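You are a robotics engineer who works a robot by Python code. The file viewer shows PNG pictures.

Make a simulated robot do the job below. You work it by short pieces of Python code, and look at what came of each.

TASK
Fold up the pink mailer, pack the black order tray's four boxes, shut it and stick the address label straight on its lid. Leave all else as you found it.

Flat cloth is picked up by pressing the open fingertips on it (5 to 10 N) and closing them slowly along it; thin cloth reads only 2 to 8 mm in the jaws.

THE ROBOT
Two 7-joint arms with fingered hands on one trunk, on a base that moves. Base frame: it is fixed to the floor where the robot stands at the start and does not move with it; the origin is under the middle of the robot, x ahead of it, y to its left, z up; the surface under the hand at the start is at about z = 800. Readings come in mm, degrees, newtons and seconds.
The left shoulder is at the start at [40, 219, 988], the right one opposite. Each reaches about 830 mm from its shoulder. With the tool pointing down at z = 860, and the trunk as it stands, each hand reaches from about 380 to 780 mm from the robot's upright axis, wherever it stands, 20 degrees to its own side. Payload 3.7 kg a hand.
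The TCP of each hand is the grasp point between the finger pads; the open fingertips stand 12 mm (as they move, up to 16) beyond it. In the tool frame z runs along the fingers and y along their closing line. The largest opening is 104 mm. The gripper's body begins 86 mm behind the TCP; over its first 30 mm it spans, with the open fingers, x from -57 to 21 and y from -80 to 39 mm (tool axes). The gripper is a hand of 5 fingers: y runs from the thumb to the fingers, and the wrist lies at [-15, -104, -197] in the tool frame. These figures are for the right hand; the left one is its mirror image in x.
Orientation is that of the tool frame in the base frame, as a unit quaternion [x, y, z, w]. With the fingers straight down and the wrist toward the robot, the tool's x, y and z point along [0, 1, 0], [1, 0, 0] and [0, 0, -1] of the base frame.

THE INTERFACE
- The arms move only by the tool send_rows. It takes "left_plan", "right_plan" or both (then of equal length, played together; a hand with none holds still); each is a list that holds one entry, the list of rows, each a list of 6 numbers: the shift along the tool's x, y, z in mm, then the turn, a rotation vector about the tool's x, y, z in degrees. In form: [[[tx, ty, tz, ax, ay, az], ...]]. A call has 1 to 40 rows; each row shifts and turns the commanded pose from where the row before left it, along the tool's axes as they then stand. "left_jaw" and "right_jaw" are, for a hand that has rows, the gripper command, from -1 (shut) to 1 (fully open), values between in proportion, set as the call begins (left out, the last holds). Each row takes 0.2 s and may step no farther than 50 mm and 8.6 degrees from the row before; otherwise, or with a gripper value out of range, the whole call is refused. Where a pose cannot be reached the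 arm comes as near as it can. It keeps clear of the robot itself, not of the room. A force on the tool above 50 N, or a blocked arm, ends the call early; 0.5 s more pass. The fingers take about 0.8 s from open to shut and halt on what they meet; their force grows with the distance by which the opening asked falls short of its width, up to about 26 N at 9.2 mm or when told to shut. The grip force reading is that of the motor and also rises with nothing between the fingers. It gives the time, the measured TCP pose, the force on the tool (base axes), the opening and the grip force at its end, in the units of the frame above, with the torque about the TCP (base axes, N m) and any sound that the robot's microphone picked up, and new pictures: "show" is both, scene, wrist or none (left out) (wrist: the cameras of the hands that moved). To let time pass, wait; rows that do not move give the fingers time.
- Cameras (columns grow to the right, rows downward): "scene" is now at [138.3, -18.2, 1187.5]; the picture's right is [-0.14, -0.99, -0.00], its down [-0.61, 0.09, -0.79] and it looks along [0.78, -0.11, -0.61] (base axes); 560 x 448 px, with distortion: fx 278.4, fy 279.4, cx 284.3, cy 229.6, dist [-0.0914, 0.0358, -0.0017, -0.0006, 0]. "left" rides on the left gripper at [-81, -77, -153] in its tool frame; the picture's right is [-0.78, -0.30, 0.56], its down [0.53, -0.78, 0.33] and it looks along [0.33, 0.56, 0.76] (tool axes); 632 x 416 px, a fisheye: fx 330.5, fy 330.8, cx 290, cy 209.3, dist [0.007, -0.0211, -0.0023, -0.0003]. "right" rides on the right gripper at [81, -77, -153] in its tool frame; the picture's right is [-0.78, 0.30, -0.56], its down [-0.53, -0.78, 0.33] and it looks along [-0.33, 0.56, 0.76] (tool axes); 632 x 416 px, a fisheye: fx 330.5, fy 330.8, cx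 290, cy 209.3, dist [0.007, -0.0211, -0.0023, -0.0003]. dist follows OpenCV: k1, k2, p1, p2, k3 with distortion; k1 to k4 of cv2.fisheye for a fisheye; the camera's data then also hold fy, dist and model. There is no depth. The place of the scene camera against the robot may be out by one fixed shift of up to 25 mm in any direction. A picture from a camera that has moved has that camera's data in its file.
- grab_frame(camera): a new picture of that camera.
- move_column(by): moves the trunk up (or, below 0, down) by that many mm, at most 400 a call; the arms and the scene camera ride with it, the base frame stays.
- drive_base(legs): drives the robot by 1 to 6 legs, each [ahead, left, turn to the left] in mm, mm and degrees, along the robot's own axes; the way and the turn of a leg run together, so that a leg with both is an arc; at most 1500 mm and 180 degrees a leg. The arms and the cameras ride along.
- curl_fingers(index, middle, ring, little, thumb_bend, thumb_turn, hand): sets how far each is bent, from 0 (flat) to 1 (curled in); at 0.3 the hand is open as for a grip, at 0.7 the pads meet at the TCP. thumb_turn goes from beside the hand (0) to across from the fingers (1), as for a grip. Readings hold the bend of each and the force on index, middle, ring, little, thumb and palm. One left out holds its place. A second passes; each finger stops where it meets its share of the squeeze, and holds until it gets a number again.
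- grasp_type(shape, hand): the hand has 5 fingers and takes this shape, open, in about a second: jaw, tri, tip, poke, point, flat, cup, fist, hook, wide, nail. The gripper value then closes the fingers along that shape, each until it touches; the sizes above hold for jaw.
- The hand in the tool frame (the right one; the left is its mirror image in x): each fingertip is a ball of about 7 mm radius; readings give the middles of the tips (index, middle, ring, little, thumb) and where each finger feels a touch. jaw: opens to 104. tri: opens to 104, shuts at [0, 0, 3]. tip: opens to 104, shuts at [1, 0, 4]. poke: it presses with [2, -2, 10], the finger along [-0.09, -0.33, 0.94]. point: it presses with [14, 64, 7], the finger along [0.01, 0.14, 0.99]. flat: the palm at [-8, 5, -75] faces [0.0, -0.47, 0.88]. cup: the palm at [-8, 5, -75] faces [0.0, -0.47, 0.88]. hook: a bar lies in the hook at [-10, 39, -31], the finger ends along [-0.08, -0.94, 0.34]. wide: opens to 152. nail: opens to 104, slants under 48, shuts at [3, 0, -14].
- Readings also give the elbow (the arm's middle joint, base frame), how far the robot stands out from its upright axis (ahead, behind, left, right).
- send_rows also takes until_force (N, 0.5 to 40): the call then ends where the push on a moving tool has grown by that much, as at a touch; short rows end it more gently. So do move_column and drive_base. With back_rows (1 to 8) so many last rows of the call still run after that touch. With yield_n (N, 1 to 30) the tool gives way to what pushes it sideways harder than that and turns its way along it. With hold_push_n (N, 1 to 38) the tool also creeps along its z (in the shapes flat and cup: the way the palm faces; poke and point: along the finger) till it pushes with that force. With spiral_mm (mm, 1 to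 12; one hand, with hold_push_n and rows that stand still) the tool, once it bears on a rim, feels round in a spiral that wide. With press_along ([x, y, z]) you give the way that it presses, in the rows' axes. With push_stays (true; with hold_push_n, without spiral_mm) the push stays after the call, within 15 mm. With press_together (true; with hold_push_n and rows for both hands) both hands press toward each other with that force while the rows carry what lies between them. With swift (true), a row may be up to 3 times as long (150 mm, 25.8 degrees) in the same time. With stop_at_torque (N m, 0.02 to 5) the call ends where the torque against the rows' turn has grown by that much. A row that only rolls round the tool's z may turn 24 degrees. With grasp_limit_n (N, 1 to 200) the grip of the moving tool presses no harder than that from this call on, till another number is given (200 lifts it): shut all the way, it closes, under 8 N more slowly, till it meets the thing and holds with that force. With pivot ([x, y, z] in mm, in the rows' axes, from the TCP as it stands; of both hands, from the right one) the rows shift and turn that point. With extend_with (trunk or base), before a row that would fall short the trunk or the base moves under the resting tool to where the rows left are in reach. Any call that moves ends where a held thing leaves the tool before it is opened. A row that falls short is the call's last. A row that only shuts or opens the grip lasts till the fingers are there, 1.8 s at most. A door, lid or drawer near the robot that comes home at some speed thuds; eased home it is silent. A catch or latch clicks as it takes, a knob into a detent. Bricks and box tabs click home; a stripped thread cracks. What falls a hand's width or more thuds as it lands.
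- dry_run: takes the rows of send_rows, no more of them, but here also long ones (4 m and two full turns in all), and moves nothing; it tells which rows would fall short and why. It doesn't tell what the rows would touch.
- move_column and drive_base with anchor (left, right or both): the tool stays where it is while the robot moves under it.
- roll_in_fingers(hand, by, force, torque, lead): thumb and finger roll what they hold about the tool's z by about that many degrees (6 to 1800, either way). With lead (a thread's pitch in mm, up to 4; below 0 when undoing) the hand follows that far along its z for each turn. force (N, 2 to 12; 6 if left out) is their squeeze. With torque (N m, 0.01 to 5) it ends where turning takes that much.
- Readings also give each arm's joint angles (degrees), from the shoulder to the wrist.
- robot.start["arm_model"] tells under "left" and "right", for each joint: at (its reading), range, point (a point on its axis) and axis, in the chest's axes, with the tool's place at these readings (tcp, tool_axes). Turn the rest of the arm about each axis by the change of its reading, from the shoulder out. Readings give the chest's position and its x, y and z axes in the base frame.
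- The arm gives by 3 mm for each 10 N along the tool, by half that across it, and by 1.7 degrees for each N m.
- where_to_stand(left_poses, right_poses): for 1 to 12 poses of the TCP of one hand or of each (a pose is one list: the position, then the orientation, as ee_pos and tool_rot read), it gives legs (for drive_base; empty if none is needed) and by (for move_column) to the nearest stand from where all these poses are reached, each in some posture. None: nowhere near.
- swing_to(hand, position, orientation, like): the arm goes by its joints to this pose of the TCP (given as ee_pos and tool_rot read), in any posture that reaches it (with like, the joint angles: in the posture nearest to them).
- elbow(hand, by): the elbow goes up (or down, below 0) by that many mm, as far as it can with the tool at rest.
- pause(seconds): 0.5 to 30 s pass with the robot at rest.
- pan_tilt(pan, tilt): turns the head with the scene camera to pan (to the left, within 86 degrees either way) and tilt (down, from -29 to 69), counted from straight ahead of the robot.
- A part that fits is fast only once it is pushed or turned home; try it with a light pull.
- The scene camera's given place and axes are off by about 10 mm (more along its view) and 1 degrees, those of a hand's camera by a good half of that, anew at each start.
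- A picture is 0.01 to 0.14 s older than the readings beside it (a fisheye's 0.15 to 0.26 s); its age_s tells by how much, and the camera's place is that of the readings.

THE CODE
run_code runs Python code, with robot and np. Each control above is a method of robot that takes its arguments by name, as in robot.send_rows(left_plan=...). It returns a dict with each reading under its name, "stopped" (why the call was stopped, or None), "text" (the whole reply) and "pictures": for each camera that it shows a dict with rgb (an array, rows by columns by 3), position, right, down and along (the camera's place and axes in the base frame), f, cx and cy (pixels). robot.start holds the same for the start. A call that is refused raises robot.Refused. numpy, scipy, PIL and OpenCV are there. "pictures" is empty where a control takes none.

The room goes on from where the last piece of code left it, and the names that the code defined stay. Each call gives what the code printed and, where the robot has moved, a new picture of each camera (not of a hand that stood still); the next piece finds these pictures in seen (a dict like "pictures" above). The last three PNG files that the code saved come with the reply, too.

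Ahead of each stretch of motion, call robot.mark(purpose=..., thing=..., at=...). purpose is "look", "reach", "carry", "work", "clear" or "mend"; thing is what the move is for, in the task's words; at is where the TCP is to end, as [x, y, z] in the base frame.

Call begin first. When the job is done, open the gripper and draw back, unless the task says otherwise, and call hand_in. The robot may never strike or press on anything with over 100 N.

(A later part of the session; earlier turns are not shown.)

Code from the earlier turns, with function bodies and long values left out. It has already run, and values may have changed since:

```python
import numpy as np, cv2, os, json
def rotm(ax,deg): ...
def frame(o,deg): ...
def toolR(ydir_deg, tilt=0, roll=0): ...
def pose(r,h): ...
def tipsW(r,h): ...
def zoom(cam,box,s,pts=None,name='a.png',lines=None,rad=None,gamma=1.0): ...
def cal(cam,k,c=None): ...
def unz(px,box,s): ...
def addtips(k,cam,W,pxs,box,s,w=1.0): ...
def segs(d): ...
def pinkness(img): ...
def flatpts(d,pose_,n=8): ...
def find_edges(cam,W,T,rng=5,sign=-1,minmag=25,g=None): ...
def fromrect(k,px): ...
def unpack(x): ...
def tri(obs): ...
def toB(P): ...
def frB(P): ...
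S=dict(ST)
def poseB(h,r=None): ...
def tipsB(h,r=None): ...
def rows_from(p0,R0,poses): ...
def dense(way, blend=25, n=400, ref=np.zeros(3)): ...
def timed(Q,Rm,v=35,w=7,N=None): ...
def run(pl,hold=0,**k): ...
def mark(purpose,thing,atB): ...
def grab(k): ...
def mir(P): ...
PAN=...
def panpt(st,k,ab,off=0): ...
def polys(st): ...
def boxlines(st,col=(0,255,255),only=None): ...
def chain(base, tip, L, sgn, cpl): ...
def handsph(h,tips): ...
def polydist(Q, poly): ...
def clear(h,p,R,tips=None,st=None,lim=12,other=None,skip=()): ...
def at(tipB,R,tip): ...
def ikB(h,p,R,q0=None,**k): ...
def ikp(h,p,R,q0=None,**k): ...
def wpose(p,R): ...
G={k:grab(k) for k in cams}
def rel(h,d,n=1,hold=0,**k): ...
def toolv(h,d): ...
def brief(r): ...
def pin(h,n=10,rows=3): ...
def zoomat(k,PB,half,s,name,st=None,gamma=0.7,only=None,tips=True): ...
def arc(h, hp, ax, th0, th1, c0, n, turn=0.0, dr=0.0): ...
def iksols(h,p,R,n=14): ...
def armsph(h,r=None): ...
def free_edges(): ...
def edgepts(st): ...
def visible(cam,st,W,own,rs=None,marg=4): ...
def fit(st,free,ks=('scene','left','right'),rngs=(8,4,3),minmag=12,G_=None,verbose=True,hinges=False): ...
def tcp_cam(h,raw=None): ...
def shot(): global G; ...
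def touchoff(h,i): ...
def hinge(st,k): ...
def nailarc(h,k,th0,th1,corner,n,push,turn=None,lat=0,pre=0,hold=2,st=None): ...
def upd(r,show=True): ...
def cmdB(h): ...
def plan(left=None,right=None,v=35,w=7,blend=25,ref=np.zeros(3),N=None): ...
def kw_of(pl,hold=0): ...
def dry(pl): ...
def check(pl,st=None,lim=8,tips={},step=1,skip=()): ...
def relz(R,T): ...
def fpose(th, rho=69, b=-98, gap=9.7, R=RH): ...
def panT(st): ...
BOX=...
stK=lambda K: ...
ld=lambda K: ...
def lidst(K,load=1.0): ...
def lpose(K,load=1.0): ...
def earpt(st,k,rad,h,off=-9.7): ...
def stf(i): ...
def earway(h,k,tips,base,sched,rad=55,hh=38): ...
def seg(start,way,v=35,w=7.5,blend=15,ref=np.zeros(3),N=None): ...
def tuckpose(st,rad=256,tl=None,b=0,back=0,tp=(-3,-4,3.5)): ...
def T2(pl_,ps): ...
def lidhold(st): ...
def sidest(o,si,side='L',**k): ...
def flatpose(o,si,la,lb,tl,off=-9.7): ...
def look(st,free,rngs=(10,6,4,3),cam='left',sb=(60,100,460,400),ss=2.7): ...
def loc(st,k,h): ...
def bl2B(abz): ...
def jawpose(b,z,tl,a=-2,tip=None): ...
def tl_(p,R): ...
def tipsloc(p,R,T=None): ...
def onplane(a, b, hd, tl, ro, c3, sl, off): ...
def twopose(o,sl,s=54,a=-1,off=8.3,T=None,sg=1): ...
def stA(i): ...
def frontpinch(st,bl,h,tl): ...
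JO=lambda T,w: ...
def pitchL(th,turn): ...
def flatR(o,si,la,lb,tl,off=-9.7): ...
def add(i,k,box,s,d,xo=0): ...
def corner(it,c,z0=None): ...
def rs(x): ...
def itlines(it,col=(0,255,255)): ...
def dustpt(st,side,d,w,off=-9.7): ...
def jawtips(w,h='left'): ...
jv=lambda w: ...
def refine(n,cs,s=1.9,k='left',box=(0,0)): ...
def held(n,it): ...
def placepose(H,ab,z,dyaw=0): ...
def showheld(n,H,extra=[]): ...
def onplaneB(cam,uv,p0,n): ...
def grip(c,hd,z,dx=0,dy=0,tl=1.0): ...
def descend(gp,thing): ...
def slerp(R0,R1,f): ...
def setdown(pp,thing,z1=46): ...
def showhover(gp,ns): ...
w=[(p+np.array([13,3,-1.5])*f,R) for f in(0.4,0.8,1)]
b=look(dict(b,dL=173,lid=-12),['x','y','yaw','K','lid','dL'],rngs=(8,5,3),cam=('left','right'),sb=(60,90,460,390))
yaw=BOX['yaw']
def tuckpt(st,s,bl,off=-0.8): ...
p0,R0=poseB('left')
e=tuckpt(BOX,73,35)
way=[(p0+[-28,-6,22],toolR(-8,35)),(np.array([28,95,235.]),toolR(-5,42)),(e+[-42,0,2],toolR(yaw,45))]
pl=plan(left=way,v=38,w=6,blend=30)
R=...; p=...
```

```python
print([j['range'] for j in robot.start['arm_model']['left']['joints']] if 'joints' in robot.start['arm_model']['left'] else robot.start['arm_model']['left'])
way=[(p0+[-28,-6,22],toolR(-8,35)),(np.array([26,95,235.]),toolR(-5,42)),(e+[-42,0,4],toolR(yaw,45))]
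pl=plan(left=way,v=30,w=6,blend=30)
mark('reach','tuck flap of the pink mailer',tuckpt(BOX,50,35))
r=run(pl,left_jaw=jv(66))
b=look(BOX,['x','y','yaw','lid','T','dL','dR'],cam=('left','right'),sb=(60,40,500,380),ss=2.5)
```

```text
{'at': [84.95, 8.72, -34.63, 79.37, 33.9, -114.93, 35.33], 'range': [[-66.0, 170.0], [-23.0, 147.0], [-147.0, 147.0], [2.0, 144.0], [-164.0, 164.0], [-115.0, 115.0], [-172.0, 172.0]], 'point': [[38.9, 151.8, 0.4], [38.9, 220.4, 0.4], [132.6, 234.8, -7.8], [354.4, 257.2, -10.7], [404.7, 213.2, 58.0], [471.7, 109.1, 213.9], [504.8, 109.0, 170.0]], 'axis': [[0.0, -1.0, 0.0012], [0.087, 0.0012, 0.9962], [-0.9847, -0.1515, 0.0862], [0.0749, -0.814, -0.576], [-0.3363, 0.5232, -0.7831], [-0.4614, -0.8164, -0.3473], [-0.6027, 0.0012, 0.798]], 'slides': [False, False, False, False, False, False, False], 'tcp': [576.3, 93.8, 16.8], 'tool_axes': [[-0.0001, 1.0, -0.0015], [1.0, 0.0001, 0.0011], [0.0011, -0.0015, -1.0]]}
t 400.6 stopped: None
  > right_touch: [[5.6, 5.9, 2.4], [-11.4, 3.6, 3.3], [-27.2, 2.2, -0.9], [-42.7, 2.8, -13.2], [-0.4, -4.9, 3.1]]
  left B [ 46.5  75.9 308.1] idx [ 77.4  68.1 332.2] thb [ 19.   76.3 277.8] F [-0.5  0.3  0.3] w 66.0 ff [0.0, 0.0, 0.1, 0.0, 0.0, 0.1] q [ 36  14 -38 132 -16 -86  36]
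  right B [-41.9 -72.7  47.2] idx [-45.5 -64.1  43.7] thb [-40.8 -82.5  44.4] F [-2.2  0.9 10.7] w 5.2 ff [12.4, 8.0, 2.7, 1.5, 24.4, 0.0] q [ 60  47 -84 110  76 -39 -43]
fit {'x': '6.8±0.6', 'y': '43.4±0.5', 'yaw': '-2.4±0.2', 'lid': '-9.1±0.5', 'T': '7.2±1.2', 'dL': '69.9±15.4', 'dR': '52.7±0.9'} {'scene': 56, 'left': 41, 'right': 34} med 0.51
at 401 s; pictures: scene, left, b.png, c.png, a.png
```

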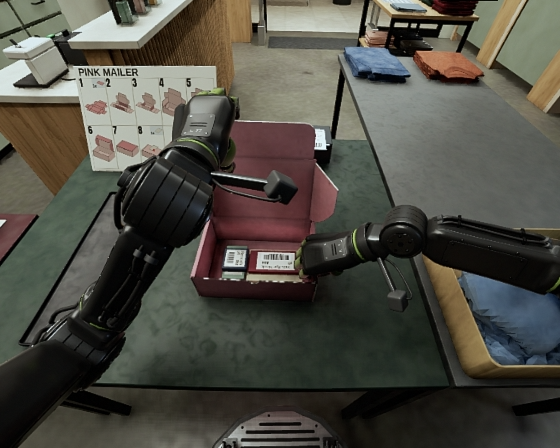

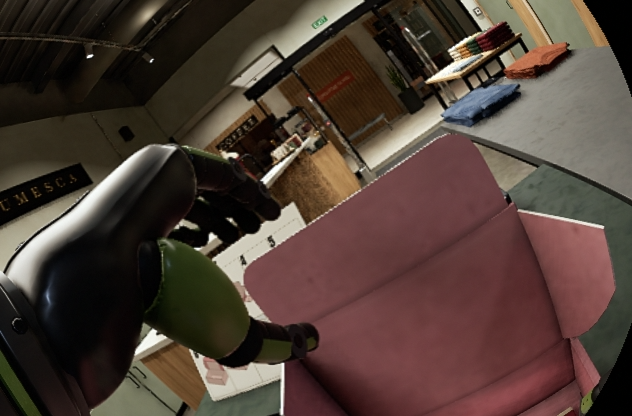

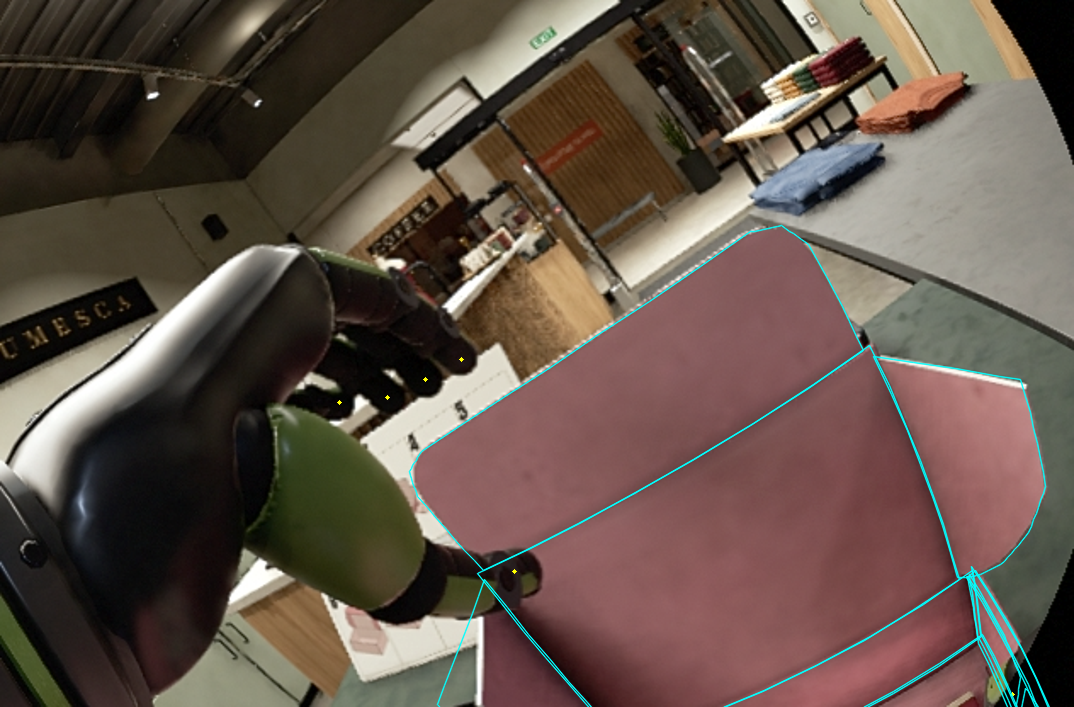

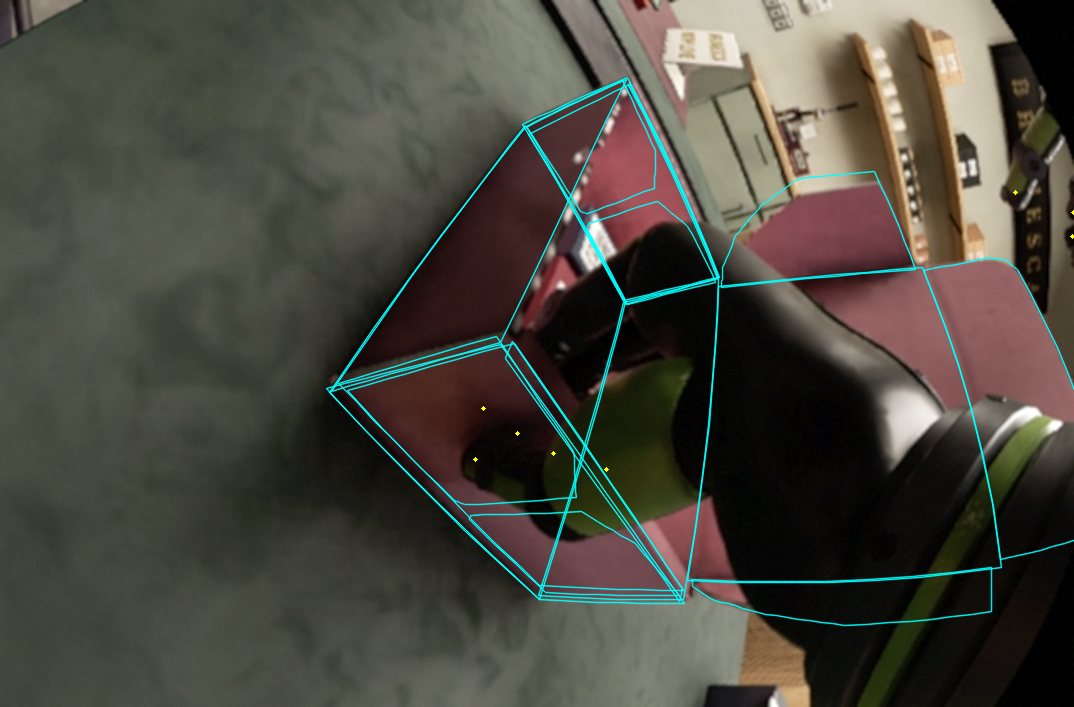

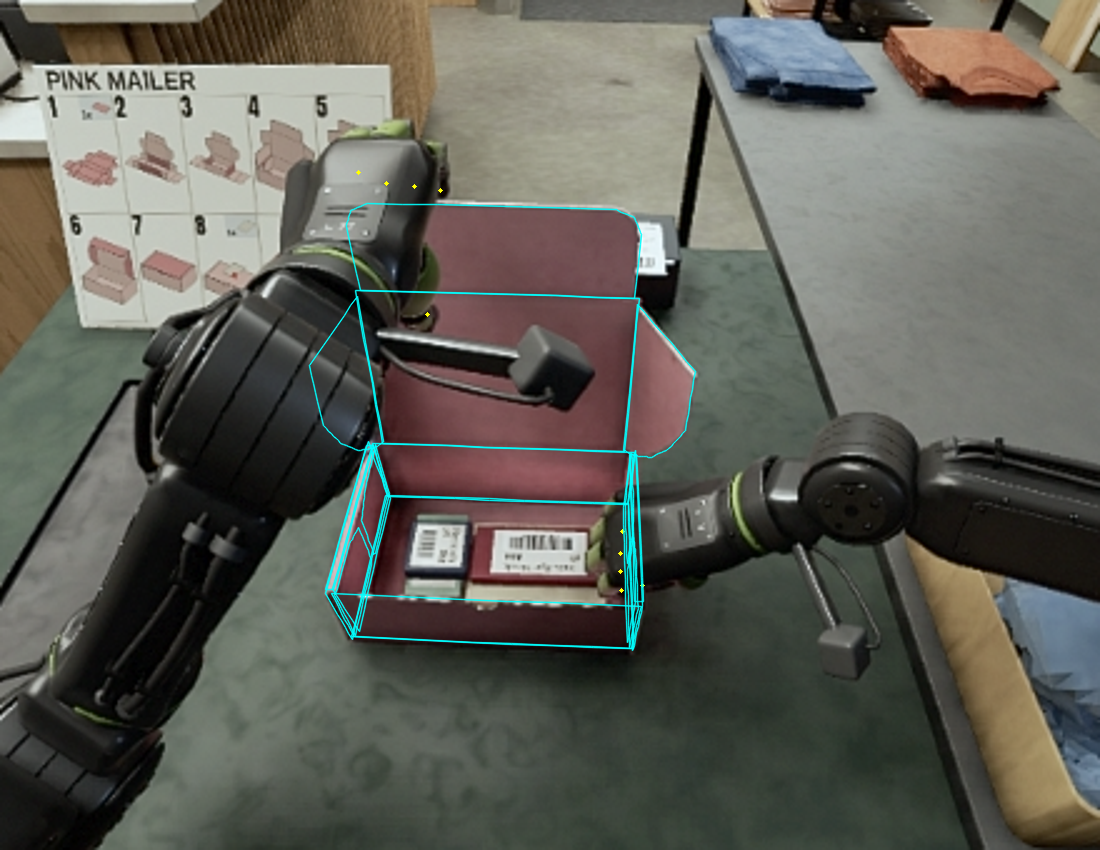

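```python
b=fit(dict(b,dL=93),['x','y','yaw','lid','T','dL','dR','K'],rngs=(8,5,3))
T_=np.r_[tipsW(S,'right'),tipsW(S,'left')]
zoom(G['left'],None,1.7,T_,'b.png',boxlines(b),gamma=0.8)
zoom(G['right'],(330,20,632,260),3,T_,'c.png',boxlines(b),gamma=0.8)
print(tuckpt(b,73,35),tuckpt(b,0,35))
```

```text
fit {'x': '5.8±0.7', 'y': '44.1±0.5', 'yaw': '-2.9±0.2', 'lid': '-4.8±1.5', 'T': '6.9±1.2', 'dL': '90.5±1.5', 'dR': '52.2±0.8', 'K': '86.8±1.0'} {'scene': 58, 'left': 44, 'right': 35} med 0.35
[113.77151603  73.76551367 302.87162107] [112.35983148  73.83647415 229.88530652]
at 401 s; pictures: b.png, c.png
```

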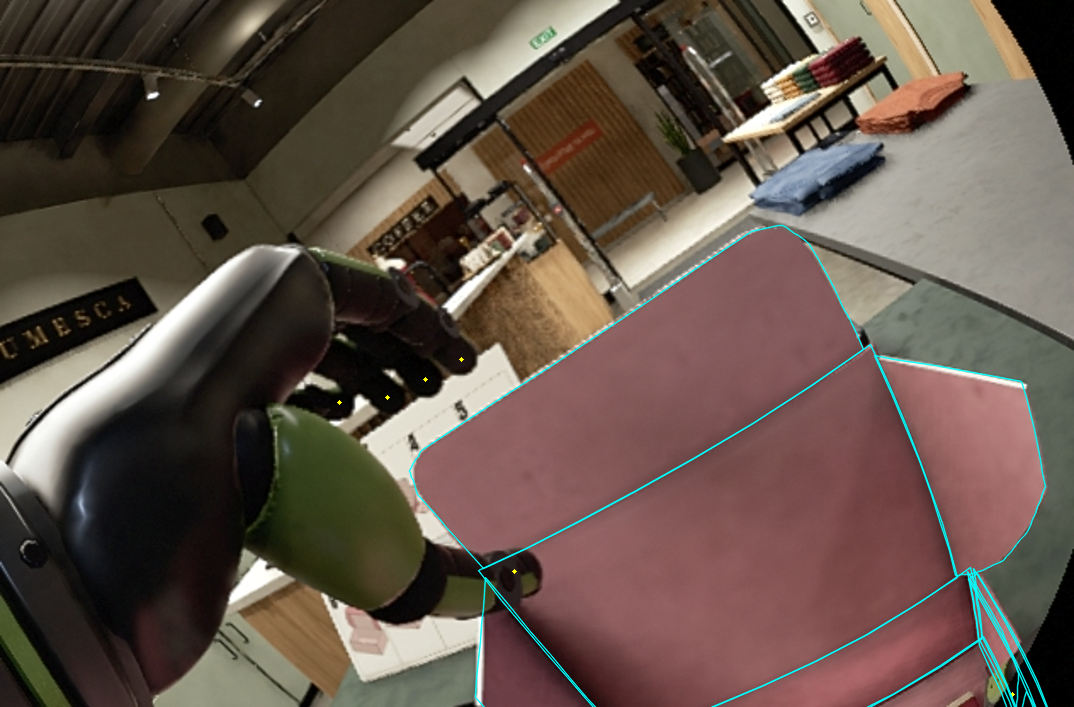

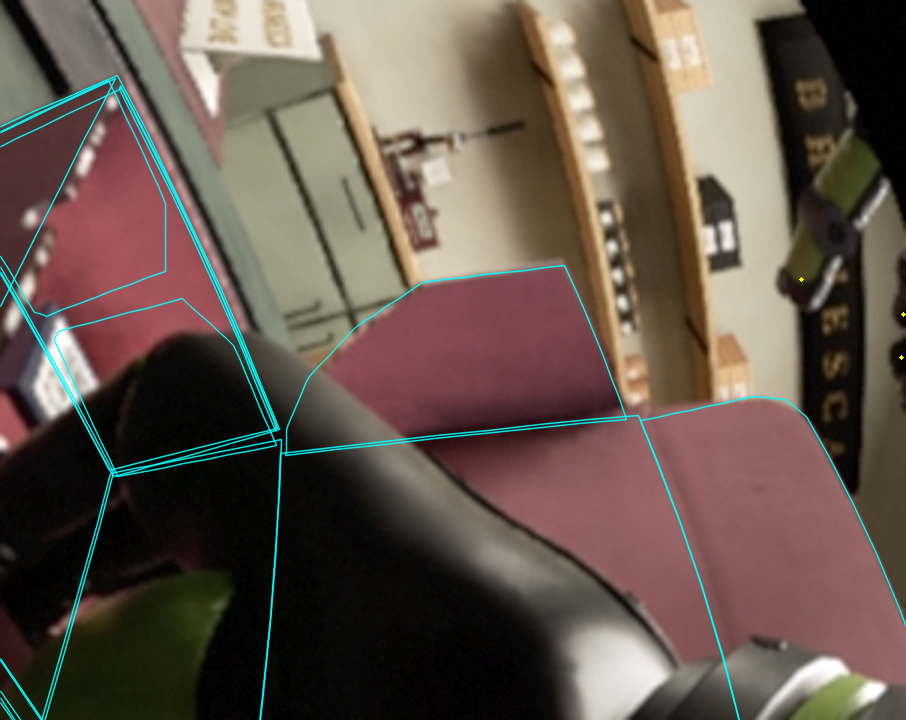

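```python
BOX.update({k:b[k] for k in b}); yaw=BOX['yaw']
R45=toolR(yaw,45); e=tuckpt(BOX,73,35)
way=[(e+[-26,0,-2],R45),(e+[-7,0,-22],R45)]
pl=plan(left=way,v=24,w=6,blend=15)
check(pl,BOX,lim=12,tips={'left':jawtips(46)})
r=run(pl,left_jaw=jv(46))
print(loc(BOX,'T','left'))
st=dict(BOX,T=30)
mark('work','tuck flap of the pink mailer',tuckpt(dict(BOX,lid=8,T=100),50,35))
pl=plan(left=[(tuckpt(st,50,35),toolR(yaw,50))],N=3)
r=run(pl,hold=2,left_jaw=-1)
b=look(st,['x','y','yaw','lid','T','dL','dR'],cam=('left','right'),sb=(60,40,500,380),ss=2.5)
print(loc(b,'T','left'))
```

```text
near: {'l:T': (('l2', 2.2), 4)}
t 402.1 stopped: None
  > right_touch: [[6.9, 4.8, 2.4], [-10.3, 2.7, 3.0], [-27.0, 2.0, -1.1], [-42.5, 0.4, -13.0], [0.0, -3.9, 3.2]]
  left B [107.1  74.8 279.9] idx [131.1  68.1 298.2] thb [ 87.3  76.2 255.9] F [ 0.2 -0.4  0.4] w 45.6 ff [0.0, 0.0, 0.0, 0.1, 0.1, 0.0] q [ 36  14 -36 120 -15 -73  39]
  right B [-39.3 -71.4  48.1] idx [-44.6 -62.9  44.2] thb [-38.2 -81.2  45.3] F [-1.3  1.7 11. ] w 5.2 ff [14.4, 8.2, 2.1, 1.6, 25.3, 0.0] q [ 60  47 -84 110  76 -39 -43]
[[380.1  30.2 -18.5]
 [380.4  46.1 -18.1]
 [384.3  62.5 -16.4]
 [393.6  77.9  -8.3]
 [337.1  36.1  24.8]]
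t 403.6 stopped: None
  > left_mean force: [0.21, 0.23, 2.5]
  > left_touch: [-, -, -, [41.7, 24.2, -12.8], [-0.1, -8.0, 8.5]]
  > right_mean force: [-0.62, 0.36, 12.02]
  > right_touch: [[8.2, 4.8, 2.0], [-10.2, 3.5, 3.2], [-26.5, 2.0, -0.8], [-40.9, 1.6, -13.5], [-0.3, -4.5, 3.4]]
  left B [ 93.6  74.3 277.4] idx [111.5  67.1 292.4] thb [ 88.9  74.9 265.9] F [0.1 0.2 0.8] w 15.2 ff [0.0, 0.0, 0.0, 1.8, 1.1, 0.0] q [ 32  16 -38 122 -22 -69  43]
  right B [-39.  -71.3  48.1] idx [-45.2 -61.5  44.3] thb [-38.8 -80.9  45.3] F [-0.7  0.  12.6] w 5.1 ff [14.4, 7.8, 2.1, 1.6, 25.4, 0.0] q [ 60  47 -84 110  77 -39 -43]
fit {'x': '5.5±0.6', 'y': '44.9±0.6', 'yaw': '-2.7±0.3', 'lid': '-0.2±0.6', 'T': '7.6±1.5', 'dL': '91.1±2.2', 'dR': '51.6±1.1'} {'scene': 44, 'left': 25, 'right': 32} med 0.58
[[371.8  27.1 -17.5]
 [366.2  44.1 -11.6]
 [372.8  60.1 -12.8]
 [387.2  75.6  -9. ]
 [347.   33.8   7.4]]
at 404 s; pictures: scene, left, b.png, c.png, a.png
```

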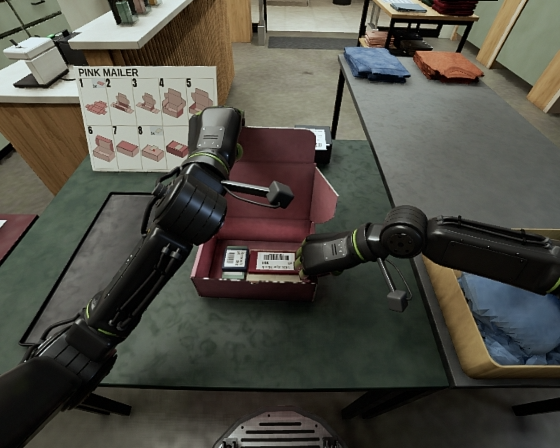

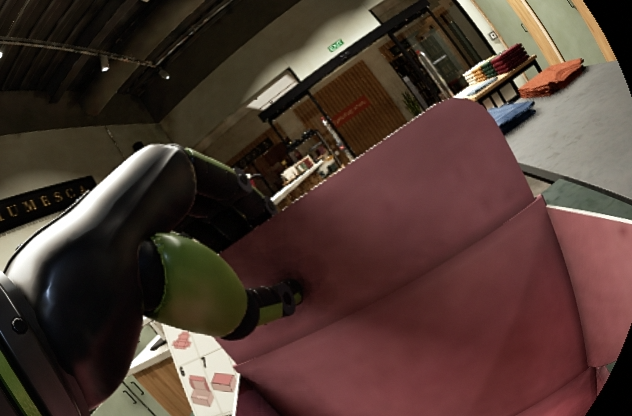

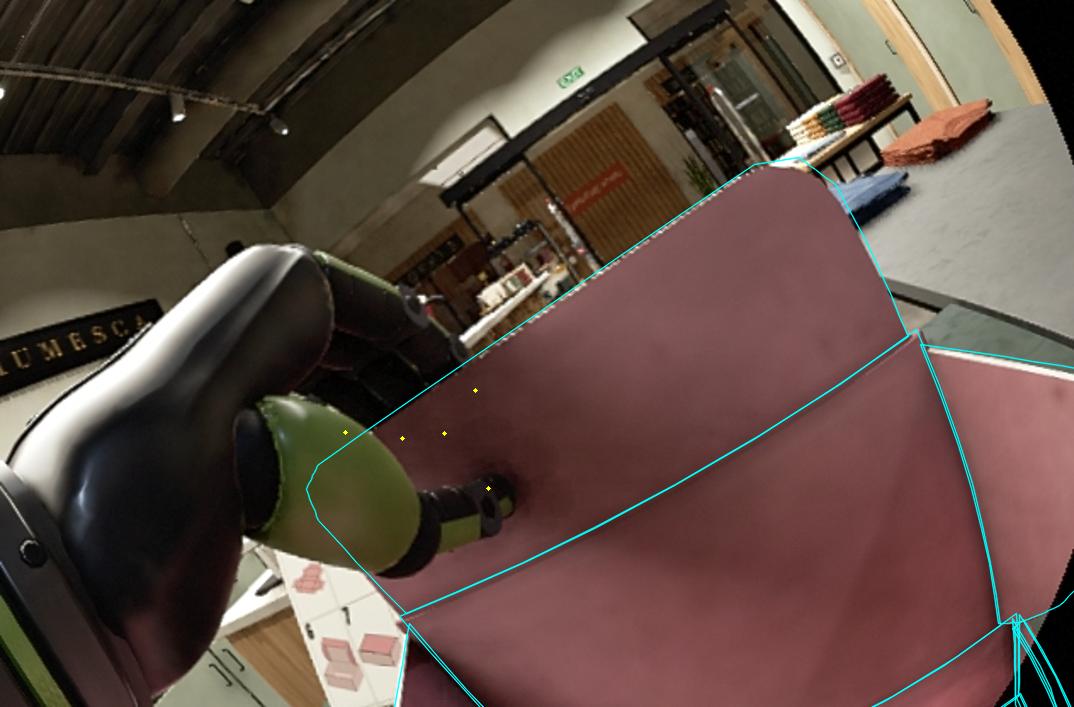

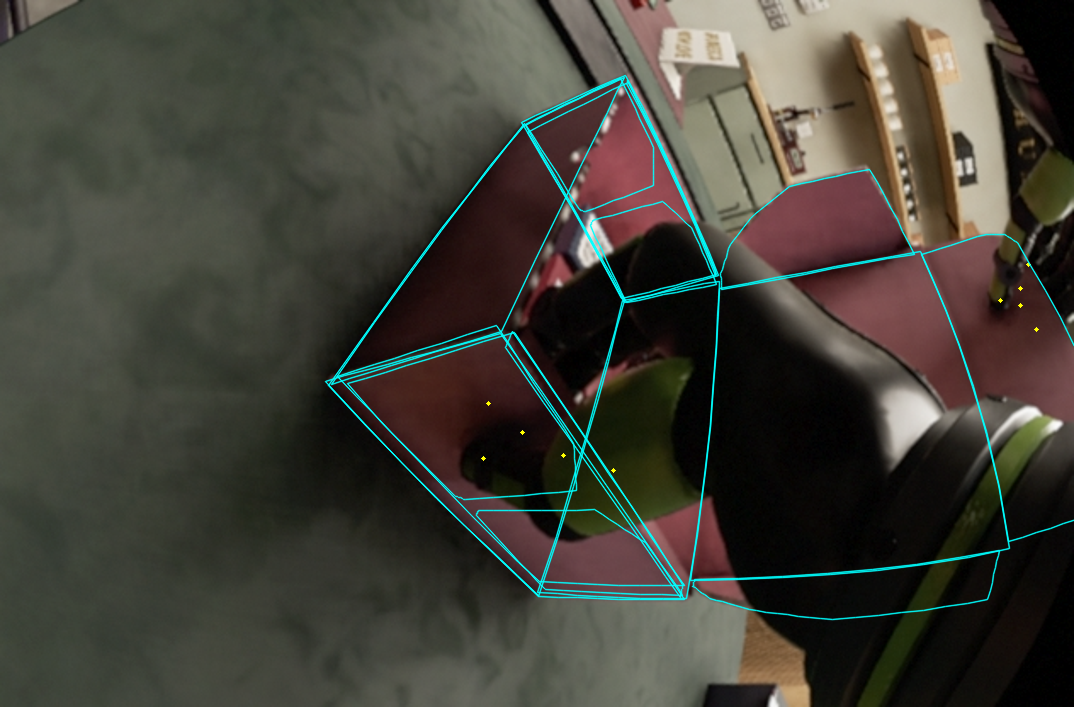

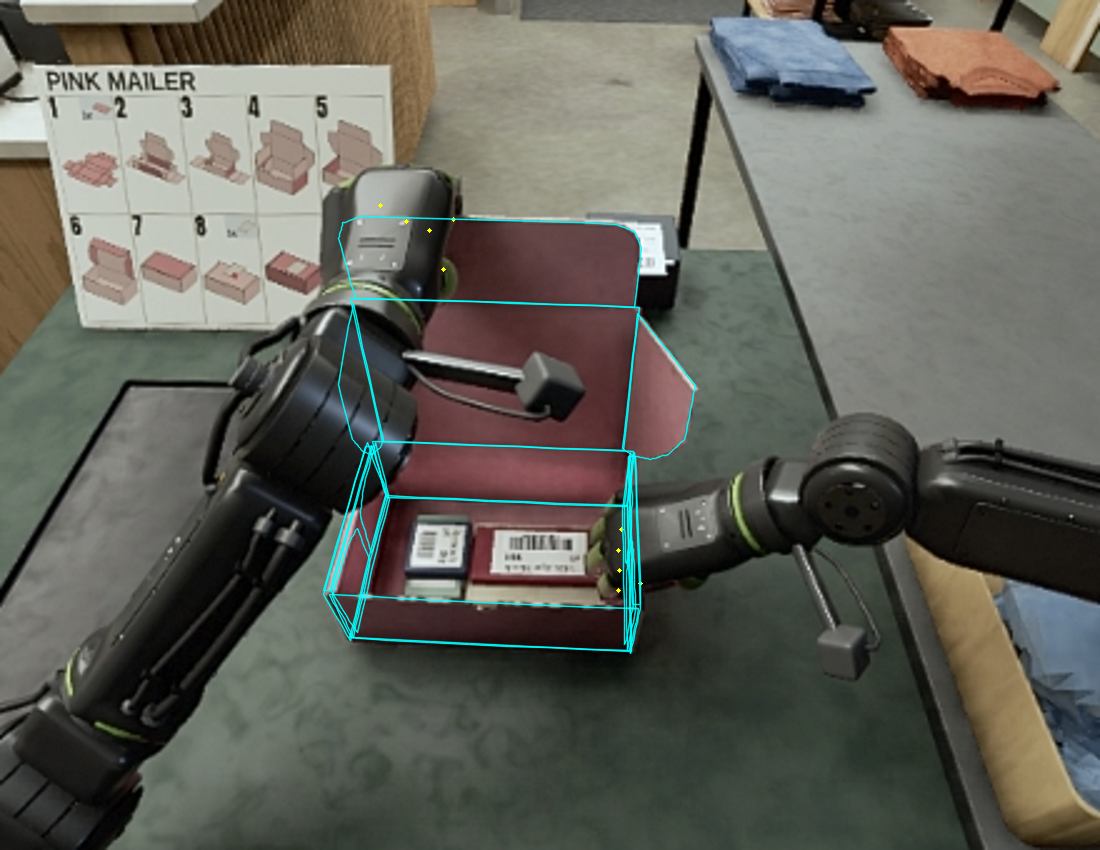

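```python
BOX.update({k:b[k] for k in ('x','y','yaw','dL','dR')}); yaw=BOX['yaw']
def tk(lid,T,tilt,s=47,bl=34): return (tuckpt(dict(BOX,lid=lid,T=T),s,bl),toolR(yaw,tilt))
way=[tk(-4,30,62),tk(-2,48,73),tk(1,66,82)]
print([np.round(w[0],1) for w in way])
pl=plan(left=way,v=8,w=4.5,blend=8); print(len(pl['left']))
r=run(pl)
b=look(dict(BOX,lid=1,T=66),['x','y','yaw','lid','T'],rngs=(14,8,5,3),cam=('left','right'),sb=(60,40,500,380),ss=2.5)
print(loc(b,'T','left'), S['left_wrist_torque'])
```

```text
[array([ 91.4,  74.9, 273.5]), array([ 72.4,  75.8, 265.2]), array([ 54.2,  76.6, 252. ])]
10
t 406.2 stopped: None
  > left_touch: [[-6.0, 8.5, 0.3], [12.0, 7.7, 1.3], [27.4, 9.7, -3.4], [42.6, 17.6, -18.4], [-1.1, 4.0, 1.4]]
  > right_touch: [[7.7, 4.9, 2.5], [-9.6, 2.5, 3.4], [-27.3, 1.7, -1.3], [-41.0, 2.2, -13.6], [-0.2, -4.8, 3.7]]
  left B [ 51.7  76.9 255.3] idx [ 55.5  72.  267.3] thb [ 51.   75.5 254.5] F [-1.4 -1.8  5.1] w 10.7 ff [5.6, 10.4, 1.3, 1.8, 15.2, 0.1] q [  9  17 -38 115 -92 -38  94]
  right B [-39.1 -71.4  48.1] idx [-45.3 -61.6  44.3] thb [-38.9 -80.9  45.3] F [ 0.9  2.4 10.4] w 5.1 ff [14.6, 7.9, 2.3, 2.1, 24.7, 0.0] q [ 60  47 -84 110  77 -39 -43]
fit {'x': '6.9±0.5', 'y': '45.4±0.6', 'yaw': '-2.7±0.3', 'lid': '2.7±0.2', 'T': '54.6±0.4'} {'scene': 26, 'left': 22, 'right': 44} med 0.60
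[[362.9  28.9  -7.9]
 [360.3  45.7  -8.1]
 [367.3  60.   -8.7]
 [380.1  75.6  -8.7]
 [359.2  32.2   5.2]] [0.24, -0.02, -0.11]
at 406 s; pictures: scene, left, b.png, c.png, a.png
```

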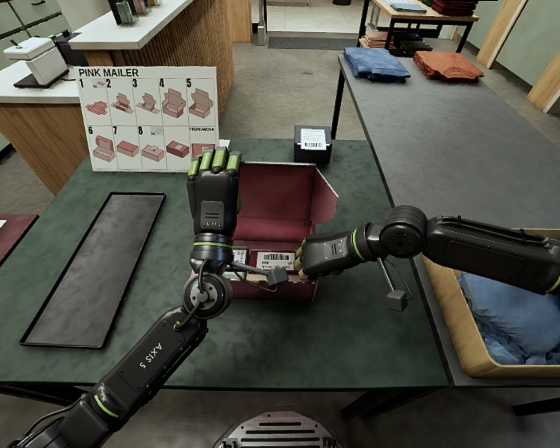

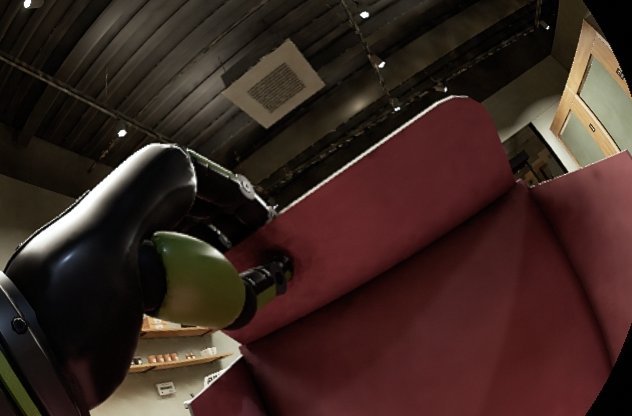

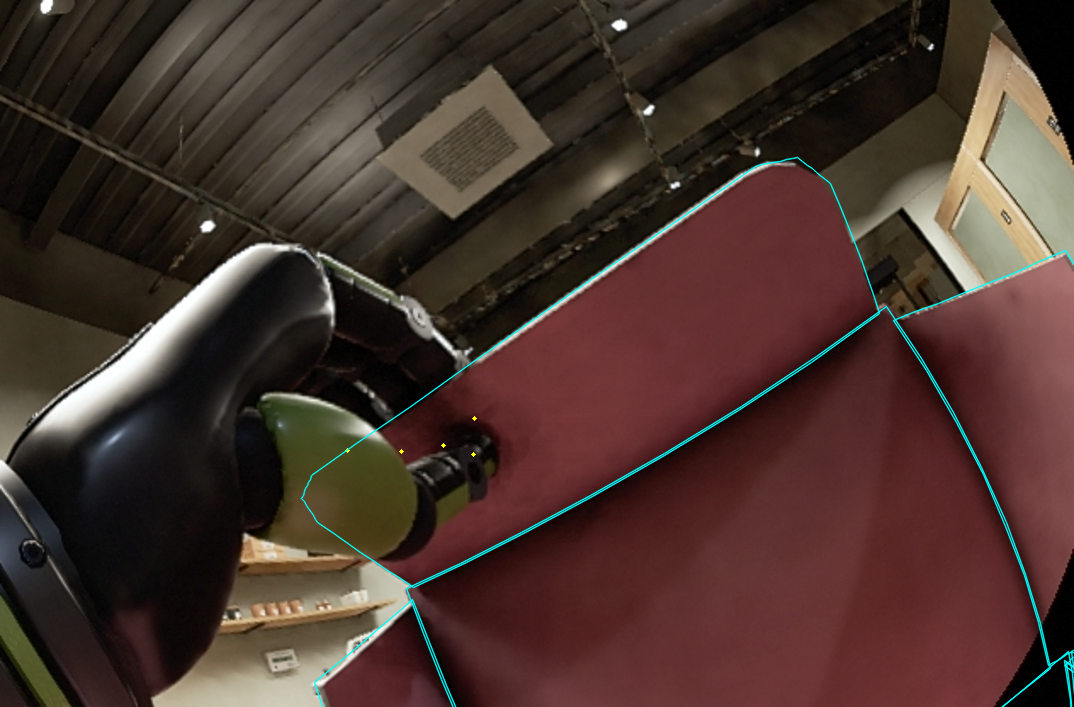

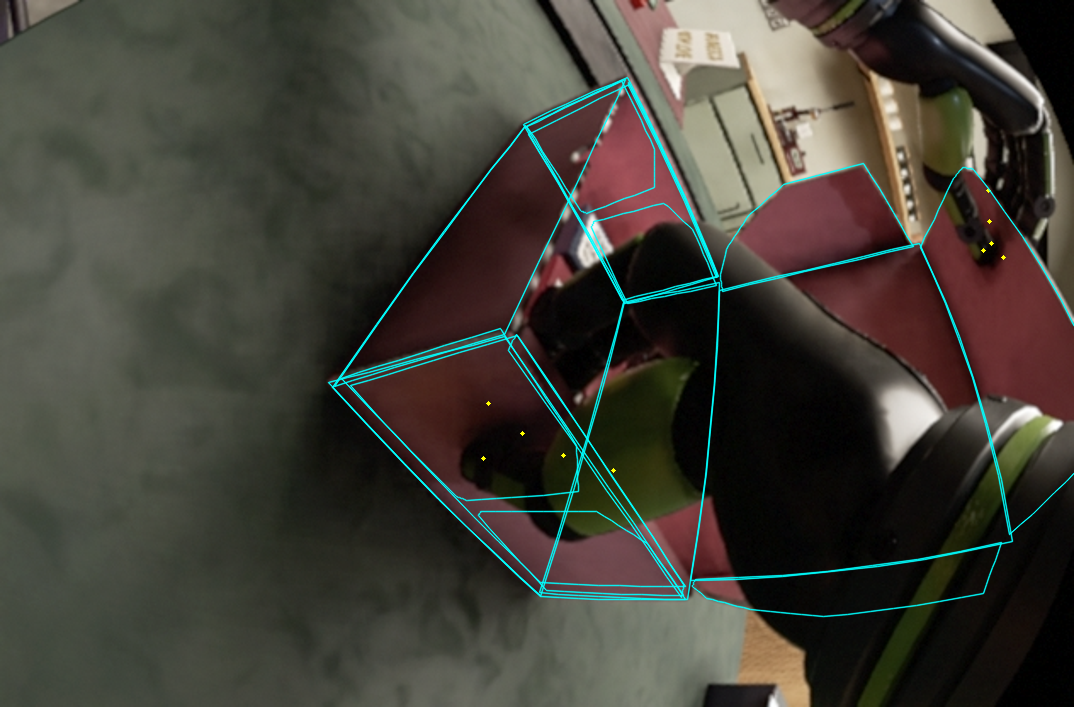

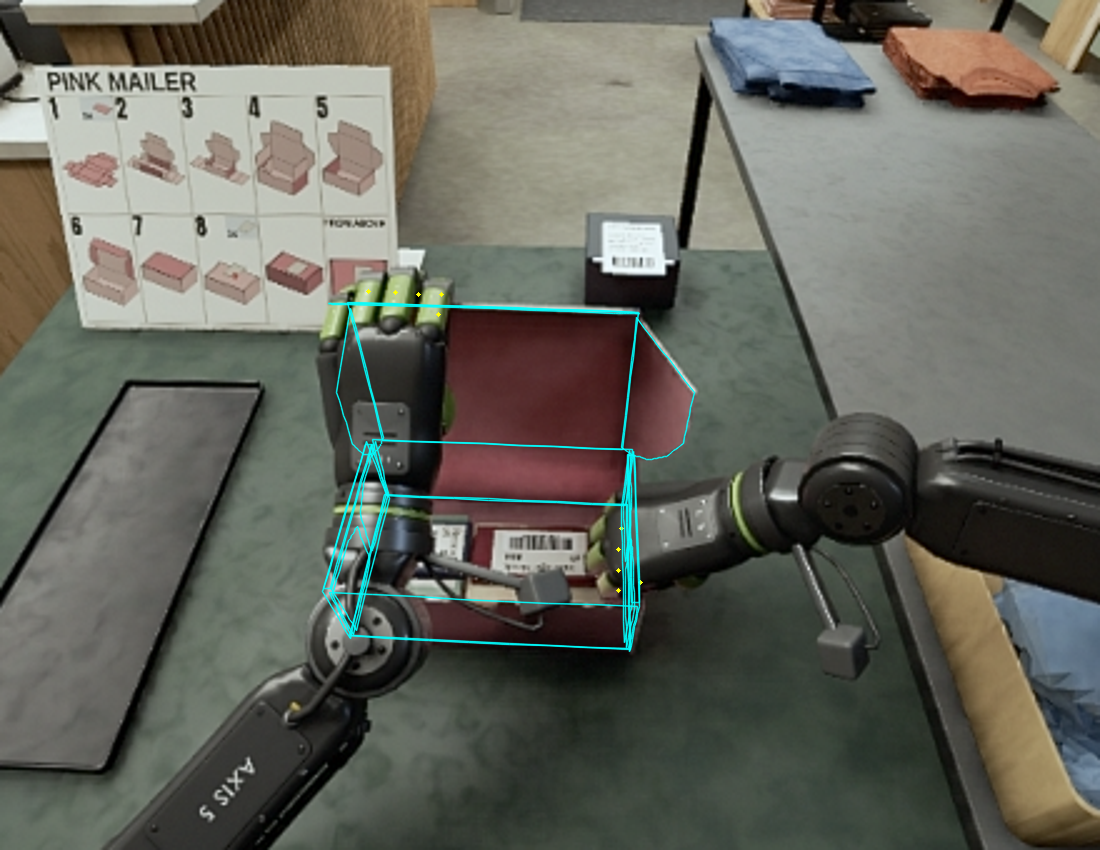

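```python
BOX.update({k:b[k] for k in ('x','y','yaw','lid','T')}); yaw=BOX['yaw']
p,R=poseB('left'); pc=tuckpt(BOX,49,33.5); tipP=R.T@(pc-p); print(tipP)
def tk(lid,T,tilt,s=49,bl=33.5): return at(tuckpt(dict(BOX,lid=lid,T=T),s,bl),toolR(yaw,tilt),tipP)
way=[tk(5,72,86),tk(8,88,88),tk(11,104,88)]
print([np.round(w[0],1) for w in way])
pl=plan(left=way,v=10,w=4.5,blend=8); print(len(pl['left'])); check(pl,dict(BOX,lid=11,T=104),lim=15,skip=('i2','m2','r2','l2','t2')); dry(pl)
r=run(pl)
b=look(dict(BOX,lid=11,T=100),['x','y','yaw','lid','T'],rngs=(14,8,5,3),cam=('left','right'),sb=(60,40,500,380),ss=2.5)
print(loc(b,'T','left'), S['left_wrist_torque'])
```

```text
[-0.0476652   4.93310269  1.20806996]
[array([ 38.5,  77.5, 240.1]), array([ 28.8,  77.9, 223.5]), array([ 24.2,  78.1, 206.8])]
7
near: {'l:T': (('t1', -9.6), 4), 'l:other': (('cam', 'palm', 51.2), 4)}
dry: every row is in reach []
t 407.9 stopped: None
  > left_touch: [[-6.4, 6.1, 3.1], [18.8, 8.6, 8.6], -, -, [1.2, 0.4, -0.6]]
  > right_touch: [[7.6, 5.1, 1.8], [-10.9, 3.8, 4.1], [-26.9, 1.9, -0.4], [-40.9, 1.5, -14.6], [-0.1, -4.8, 2.2]]
  left B [ 23.8  76.6 210.3] idx [ 24.5  69.9 221.2] thb [ 25.   77.5 207.5] F [-2.1 -2.2 10.4] w 9.0 ff [5.9, 20.4, 0.0, 0.0, 16.3, 0.0] q [   7   21  -46  107 -112  -51  114]
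  right B [-39.2 -71.3  48.2] idx [-46.5 -62.7  43.3] thb [-39.  -80.8  45.4] F [ 1.7  2.8 10.1] w 4.9 ff [15.5, 7.3, 2.8, 1.9, 25.2, 0.0] q [ 60  47 -84 110  77 -39 -43]
fit {'x': '7.7±0.5', 'y': '44.3±0.4', 'yaw': '-3.1±0.2', 'lid': '10.7±0.3', 'T': '100.2±0.3'} {'scene': 40, 'left': 12, 'right': 38} med 0.46
[[359.8  26.4  -7. ]
 [357.1  48.2  -7.4]
 [360.7  61.1 -11. ]
 [370.2  75.3 -19. ]
 [364.   34.1   6. ]] [0.21, -0.38, 0.11]
at 408 s; pictures: scene, left, b.png, c.png, a.png
```

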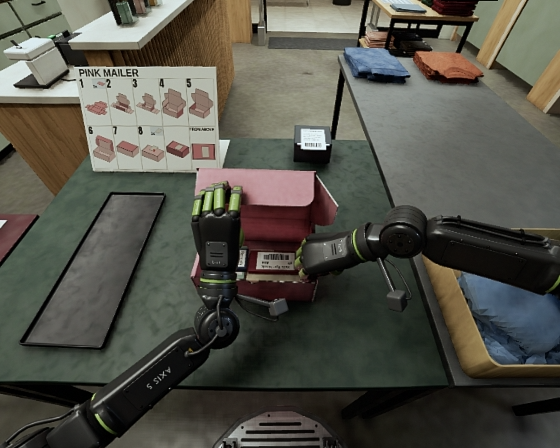

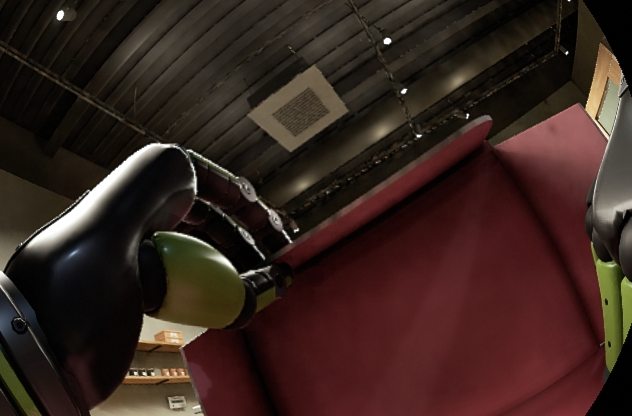

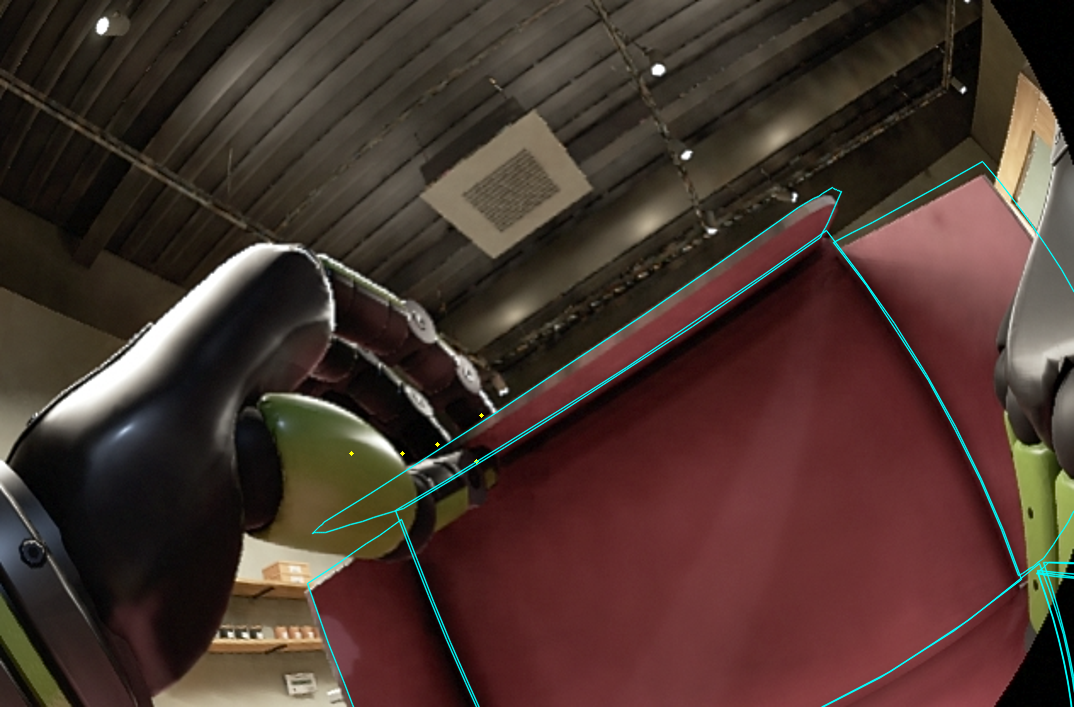

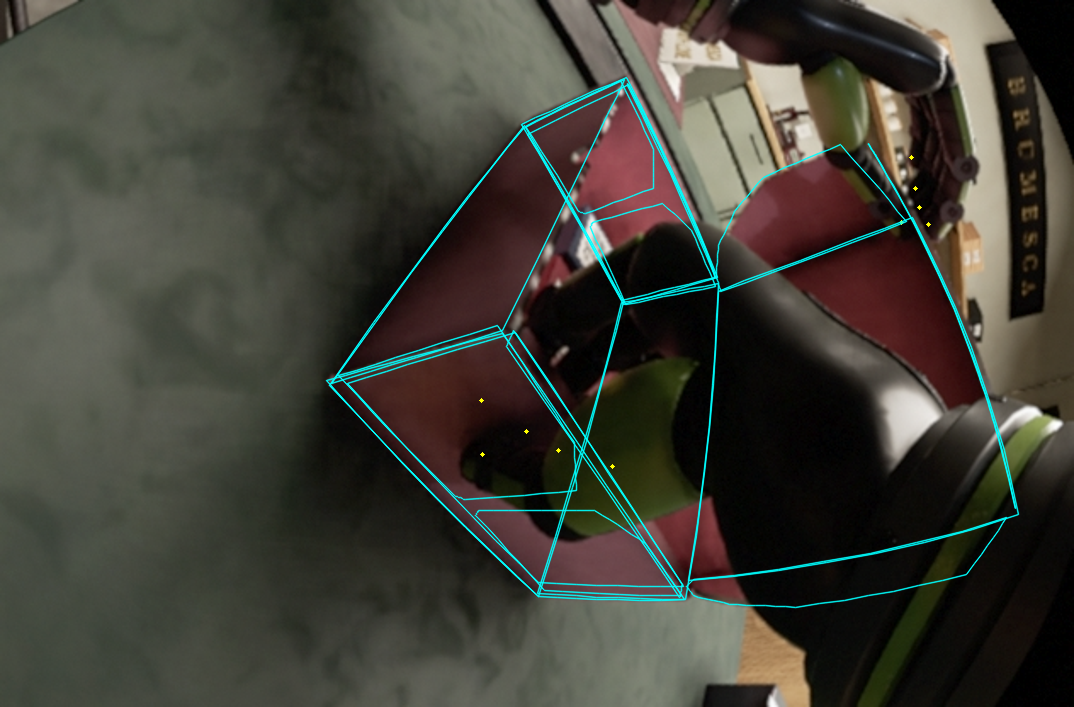

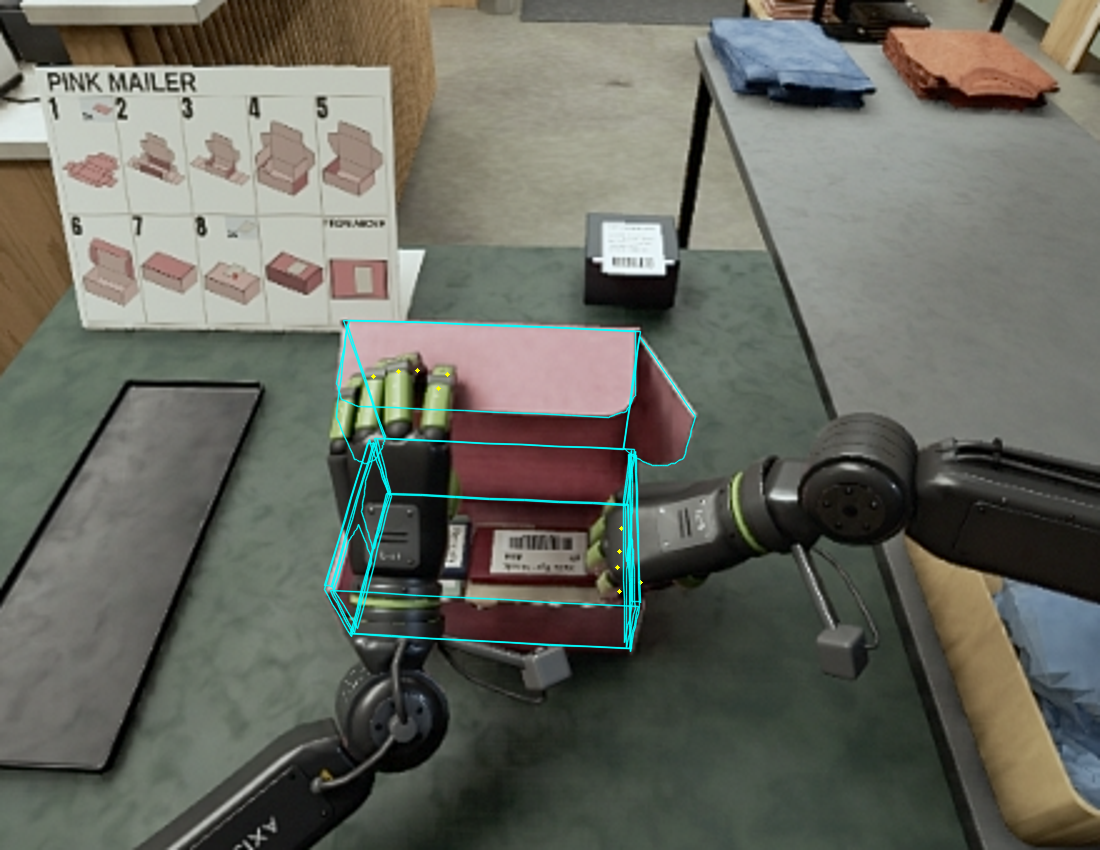

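```python
BOX.update({k:b[k] for k in ('x','y','yaw','lid','T')}); yaw=BOX['yaw']
WL=46; tL=jawtips(WL)[:2].mean(0)
def tf(lid,T,tilt,s=45,bl=36,st=None): return at(tuckpt(dict(st or BOX,lid=lid,T=T),s,bl,-9.0),toolR((st or BOX)['yaw'],tilt),tL)
WR=28; tR=jawtips(WR,'right')[0]
RD=toolR(72,36,0)
pr,Rr_=poseB('right')
st1=dict(BOX,lid=11,T=88)
def df(st,ang,d=100,w=44,R=RD,off=-9.2): return at(dustpt(dict(st,dR=ang),'R',d,w,off),R,tR)
pre=at(dustpt(dict(st1,dR=52),'R',100,60,-19),RD,tR)
print('pre',pre[0],'end',df(st1,96)[0])
wayR=[(pr+[0,0,2],Rr_),(pr-Rr_[:,2]*56,slerp(Rr_,RD,0.12)),(np.array([-25,-125,135.]),slerp(Rr_,RD,0.55)),(pre[0]+[-8,-16,-3],RD),pre,df(st1,75,w=50),df(st1,96)]
A=seg(cmdB('right'),wayR[:5],v=30,w=7,blend=18); B_=seg(A[-1],wayR[5:],v=14,w=7,blend=10)
pR=A+B_
pL=seg(cmdB('left'),[tf(11,90,80,46),tf(11,88,55)],v=30,w=7,blend=10,N=7); pL=pL+[pL[-1]]*(len(pR)-len(pL))
pl={'left':pL,'right':pR,'cmd':True}; print(len(A),len(B_))
tips={'left':jawtips(WL),'right':jawtips(WR,'right')}
check({'left':pL[:len(A)],'right':A},st1,lim=10,tips=tips); dry(pl)
for lid,T in[(11,88),(25,82),(40,76),(52,72)]:
    st=dict(BOX,lid=lid,T=T,dR=96); l=tf(lid,T,55); r_=df(st,96)
    print(lid,np.round(l[0]),clear('left',*l,tips['left'],st,12,other=('right',*r_,tips['right'])),np.round(ikB('left',*l)[0]))
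    print('   ',np.round(r_[0]),clear('right',*r_,tips['right'],st,12),np.round(ikB('right',*r_)[0]))
```

```text
pre [  32.72360288 -140.89403282  163.24315013] end [ 26.83746558 -92.97660011 162.07577907]
9 5
near: {'l:T': (('i2', -0.6), 1), 'l:other': (('cam', 'palm', 54.7), 0), 'r:F': (('i1', 9.8), 0), 'r:oR': (('t2', 8.4), 0), 'r:other': (('palm', 'cam', 54.7), 0), 'r:sR': (('i2', 8.0), 1), 'r:iR': (('i2', 8.0), 1), 'r:dR': (('l1', -5.4), 4)}
dry: every row is in reach []
11 [  6.  78. 211.] {'T': ('i2', 0.3)} [  7.  19. -40. 132. -45. -56.  51.]
    [ 27. -93. 162.] {'lid': ('r1', 8.1), 'T': ('i0', 11.3), 'dR': ('i1', -1.9)} [ 31.  37. -28.  97. 101. -56. -54.]
25 [-30.  80. 195.] {'T': ('i2', 0.3)} [ -1.  20. -42. 136. -52. -55.  54.]
    [  6. -92. 145.] {'lid': ('r1', 6.8), 'dR': ('i1', -2.3)} [ 27.  39. -28. 101. 101. -53. -55.]
40 [-64.  82. 169.] {'T': ('i2', 0.3)} [ -8.  24. -45. 136. -63. -53.  62.]
    [-11. -91. 122.] {'lid': ('r1', 6.8), 'dR': ('i1', -2.7)} [ 22.  39. -27. 102. 101. -51. -57.]
52 [-86.  83. 141.] {'T': ('i2', 0.3)} [-12.  27. -48. 134. -72. -54.  72.]
    [-20. -90. 101.] {'lid': ('m1', 6.3), 'dR': ('i1', -2.9)} [ 19.  38. -27. 102. 101. -51. -60.]
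at 408 s; pictures: scene
```

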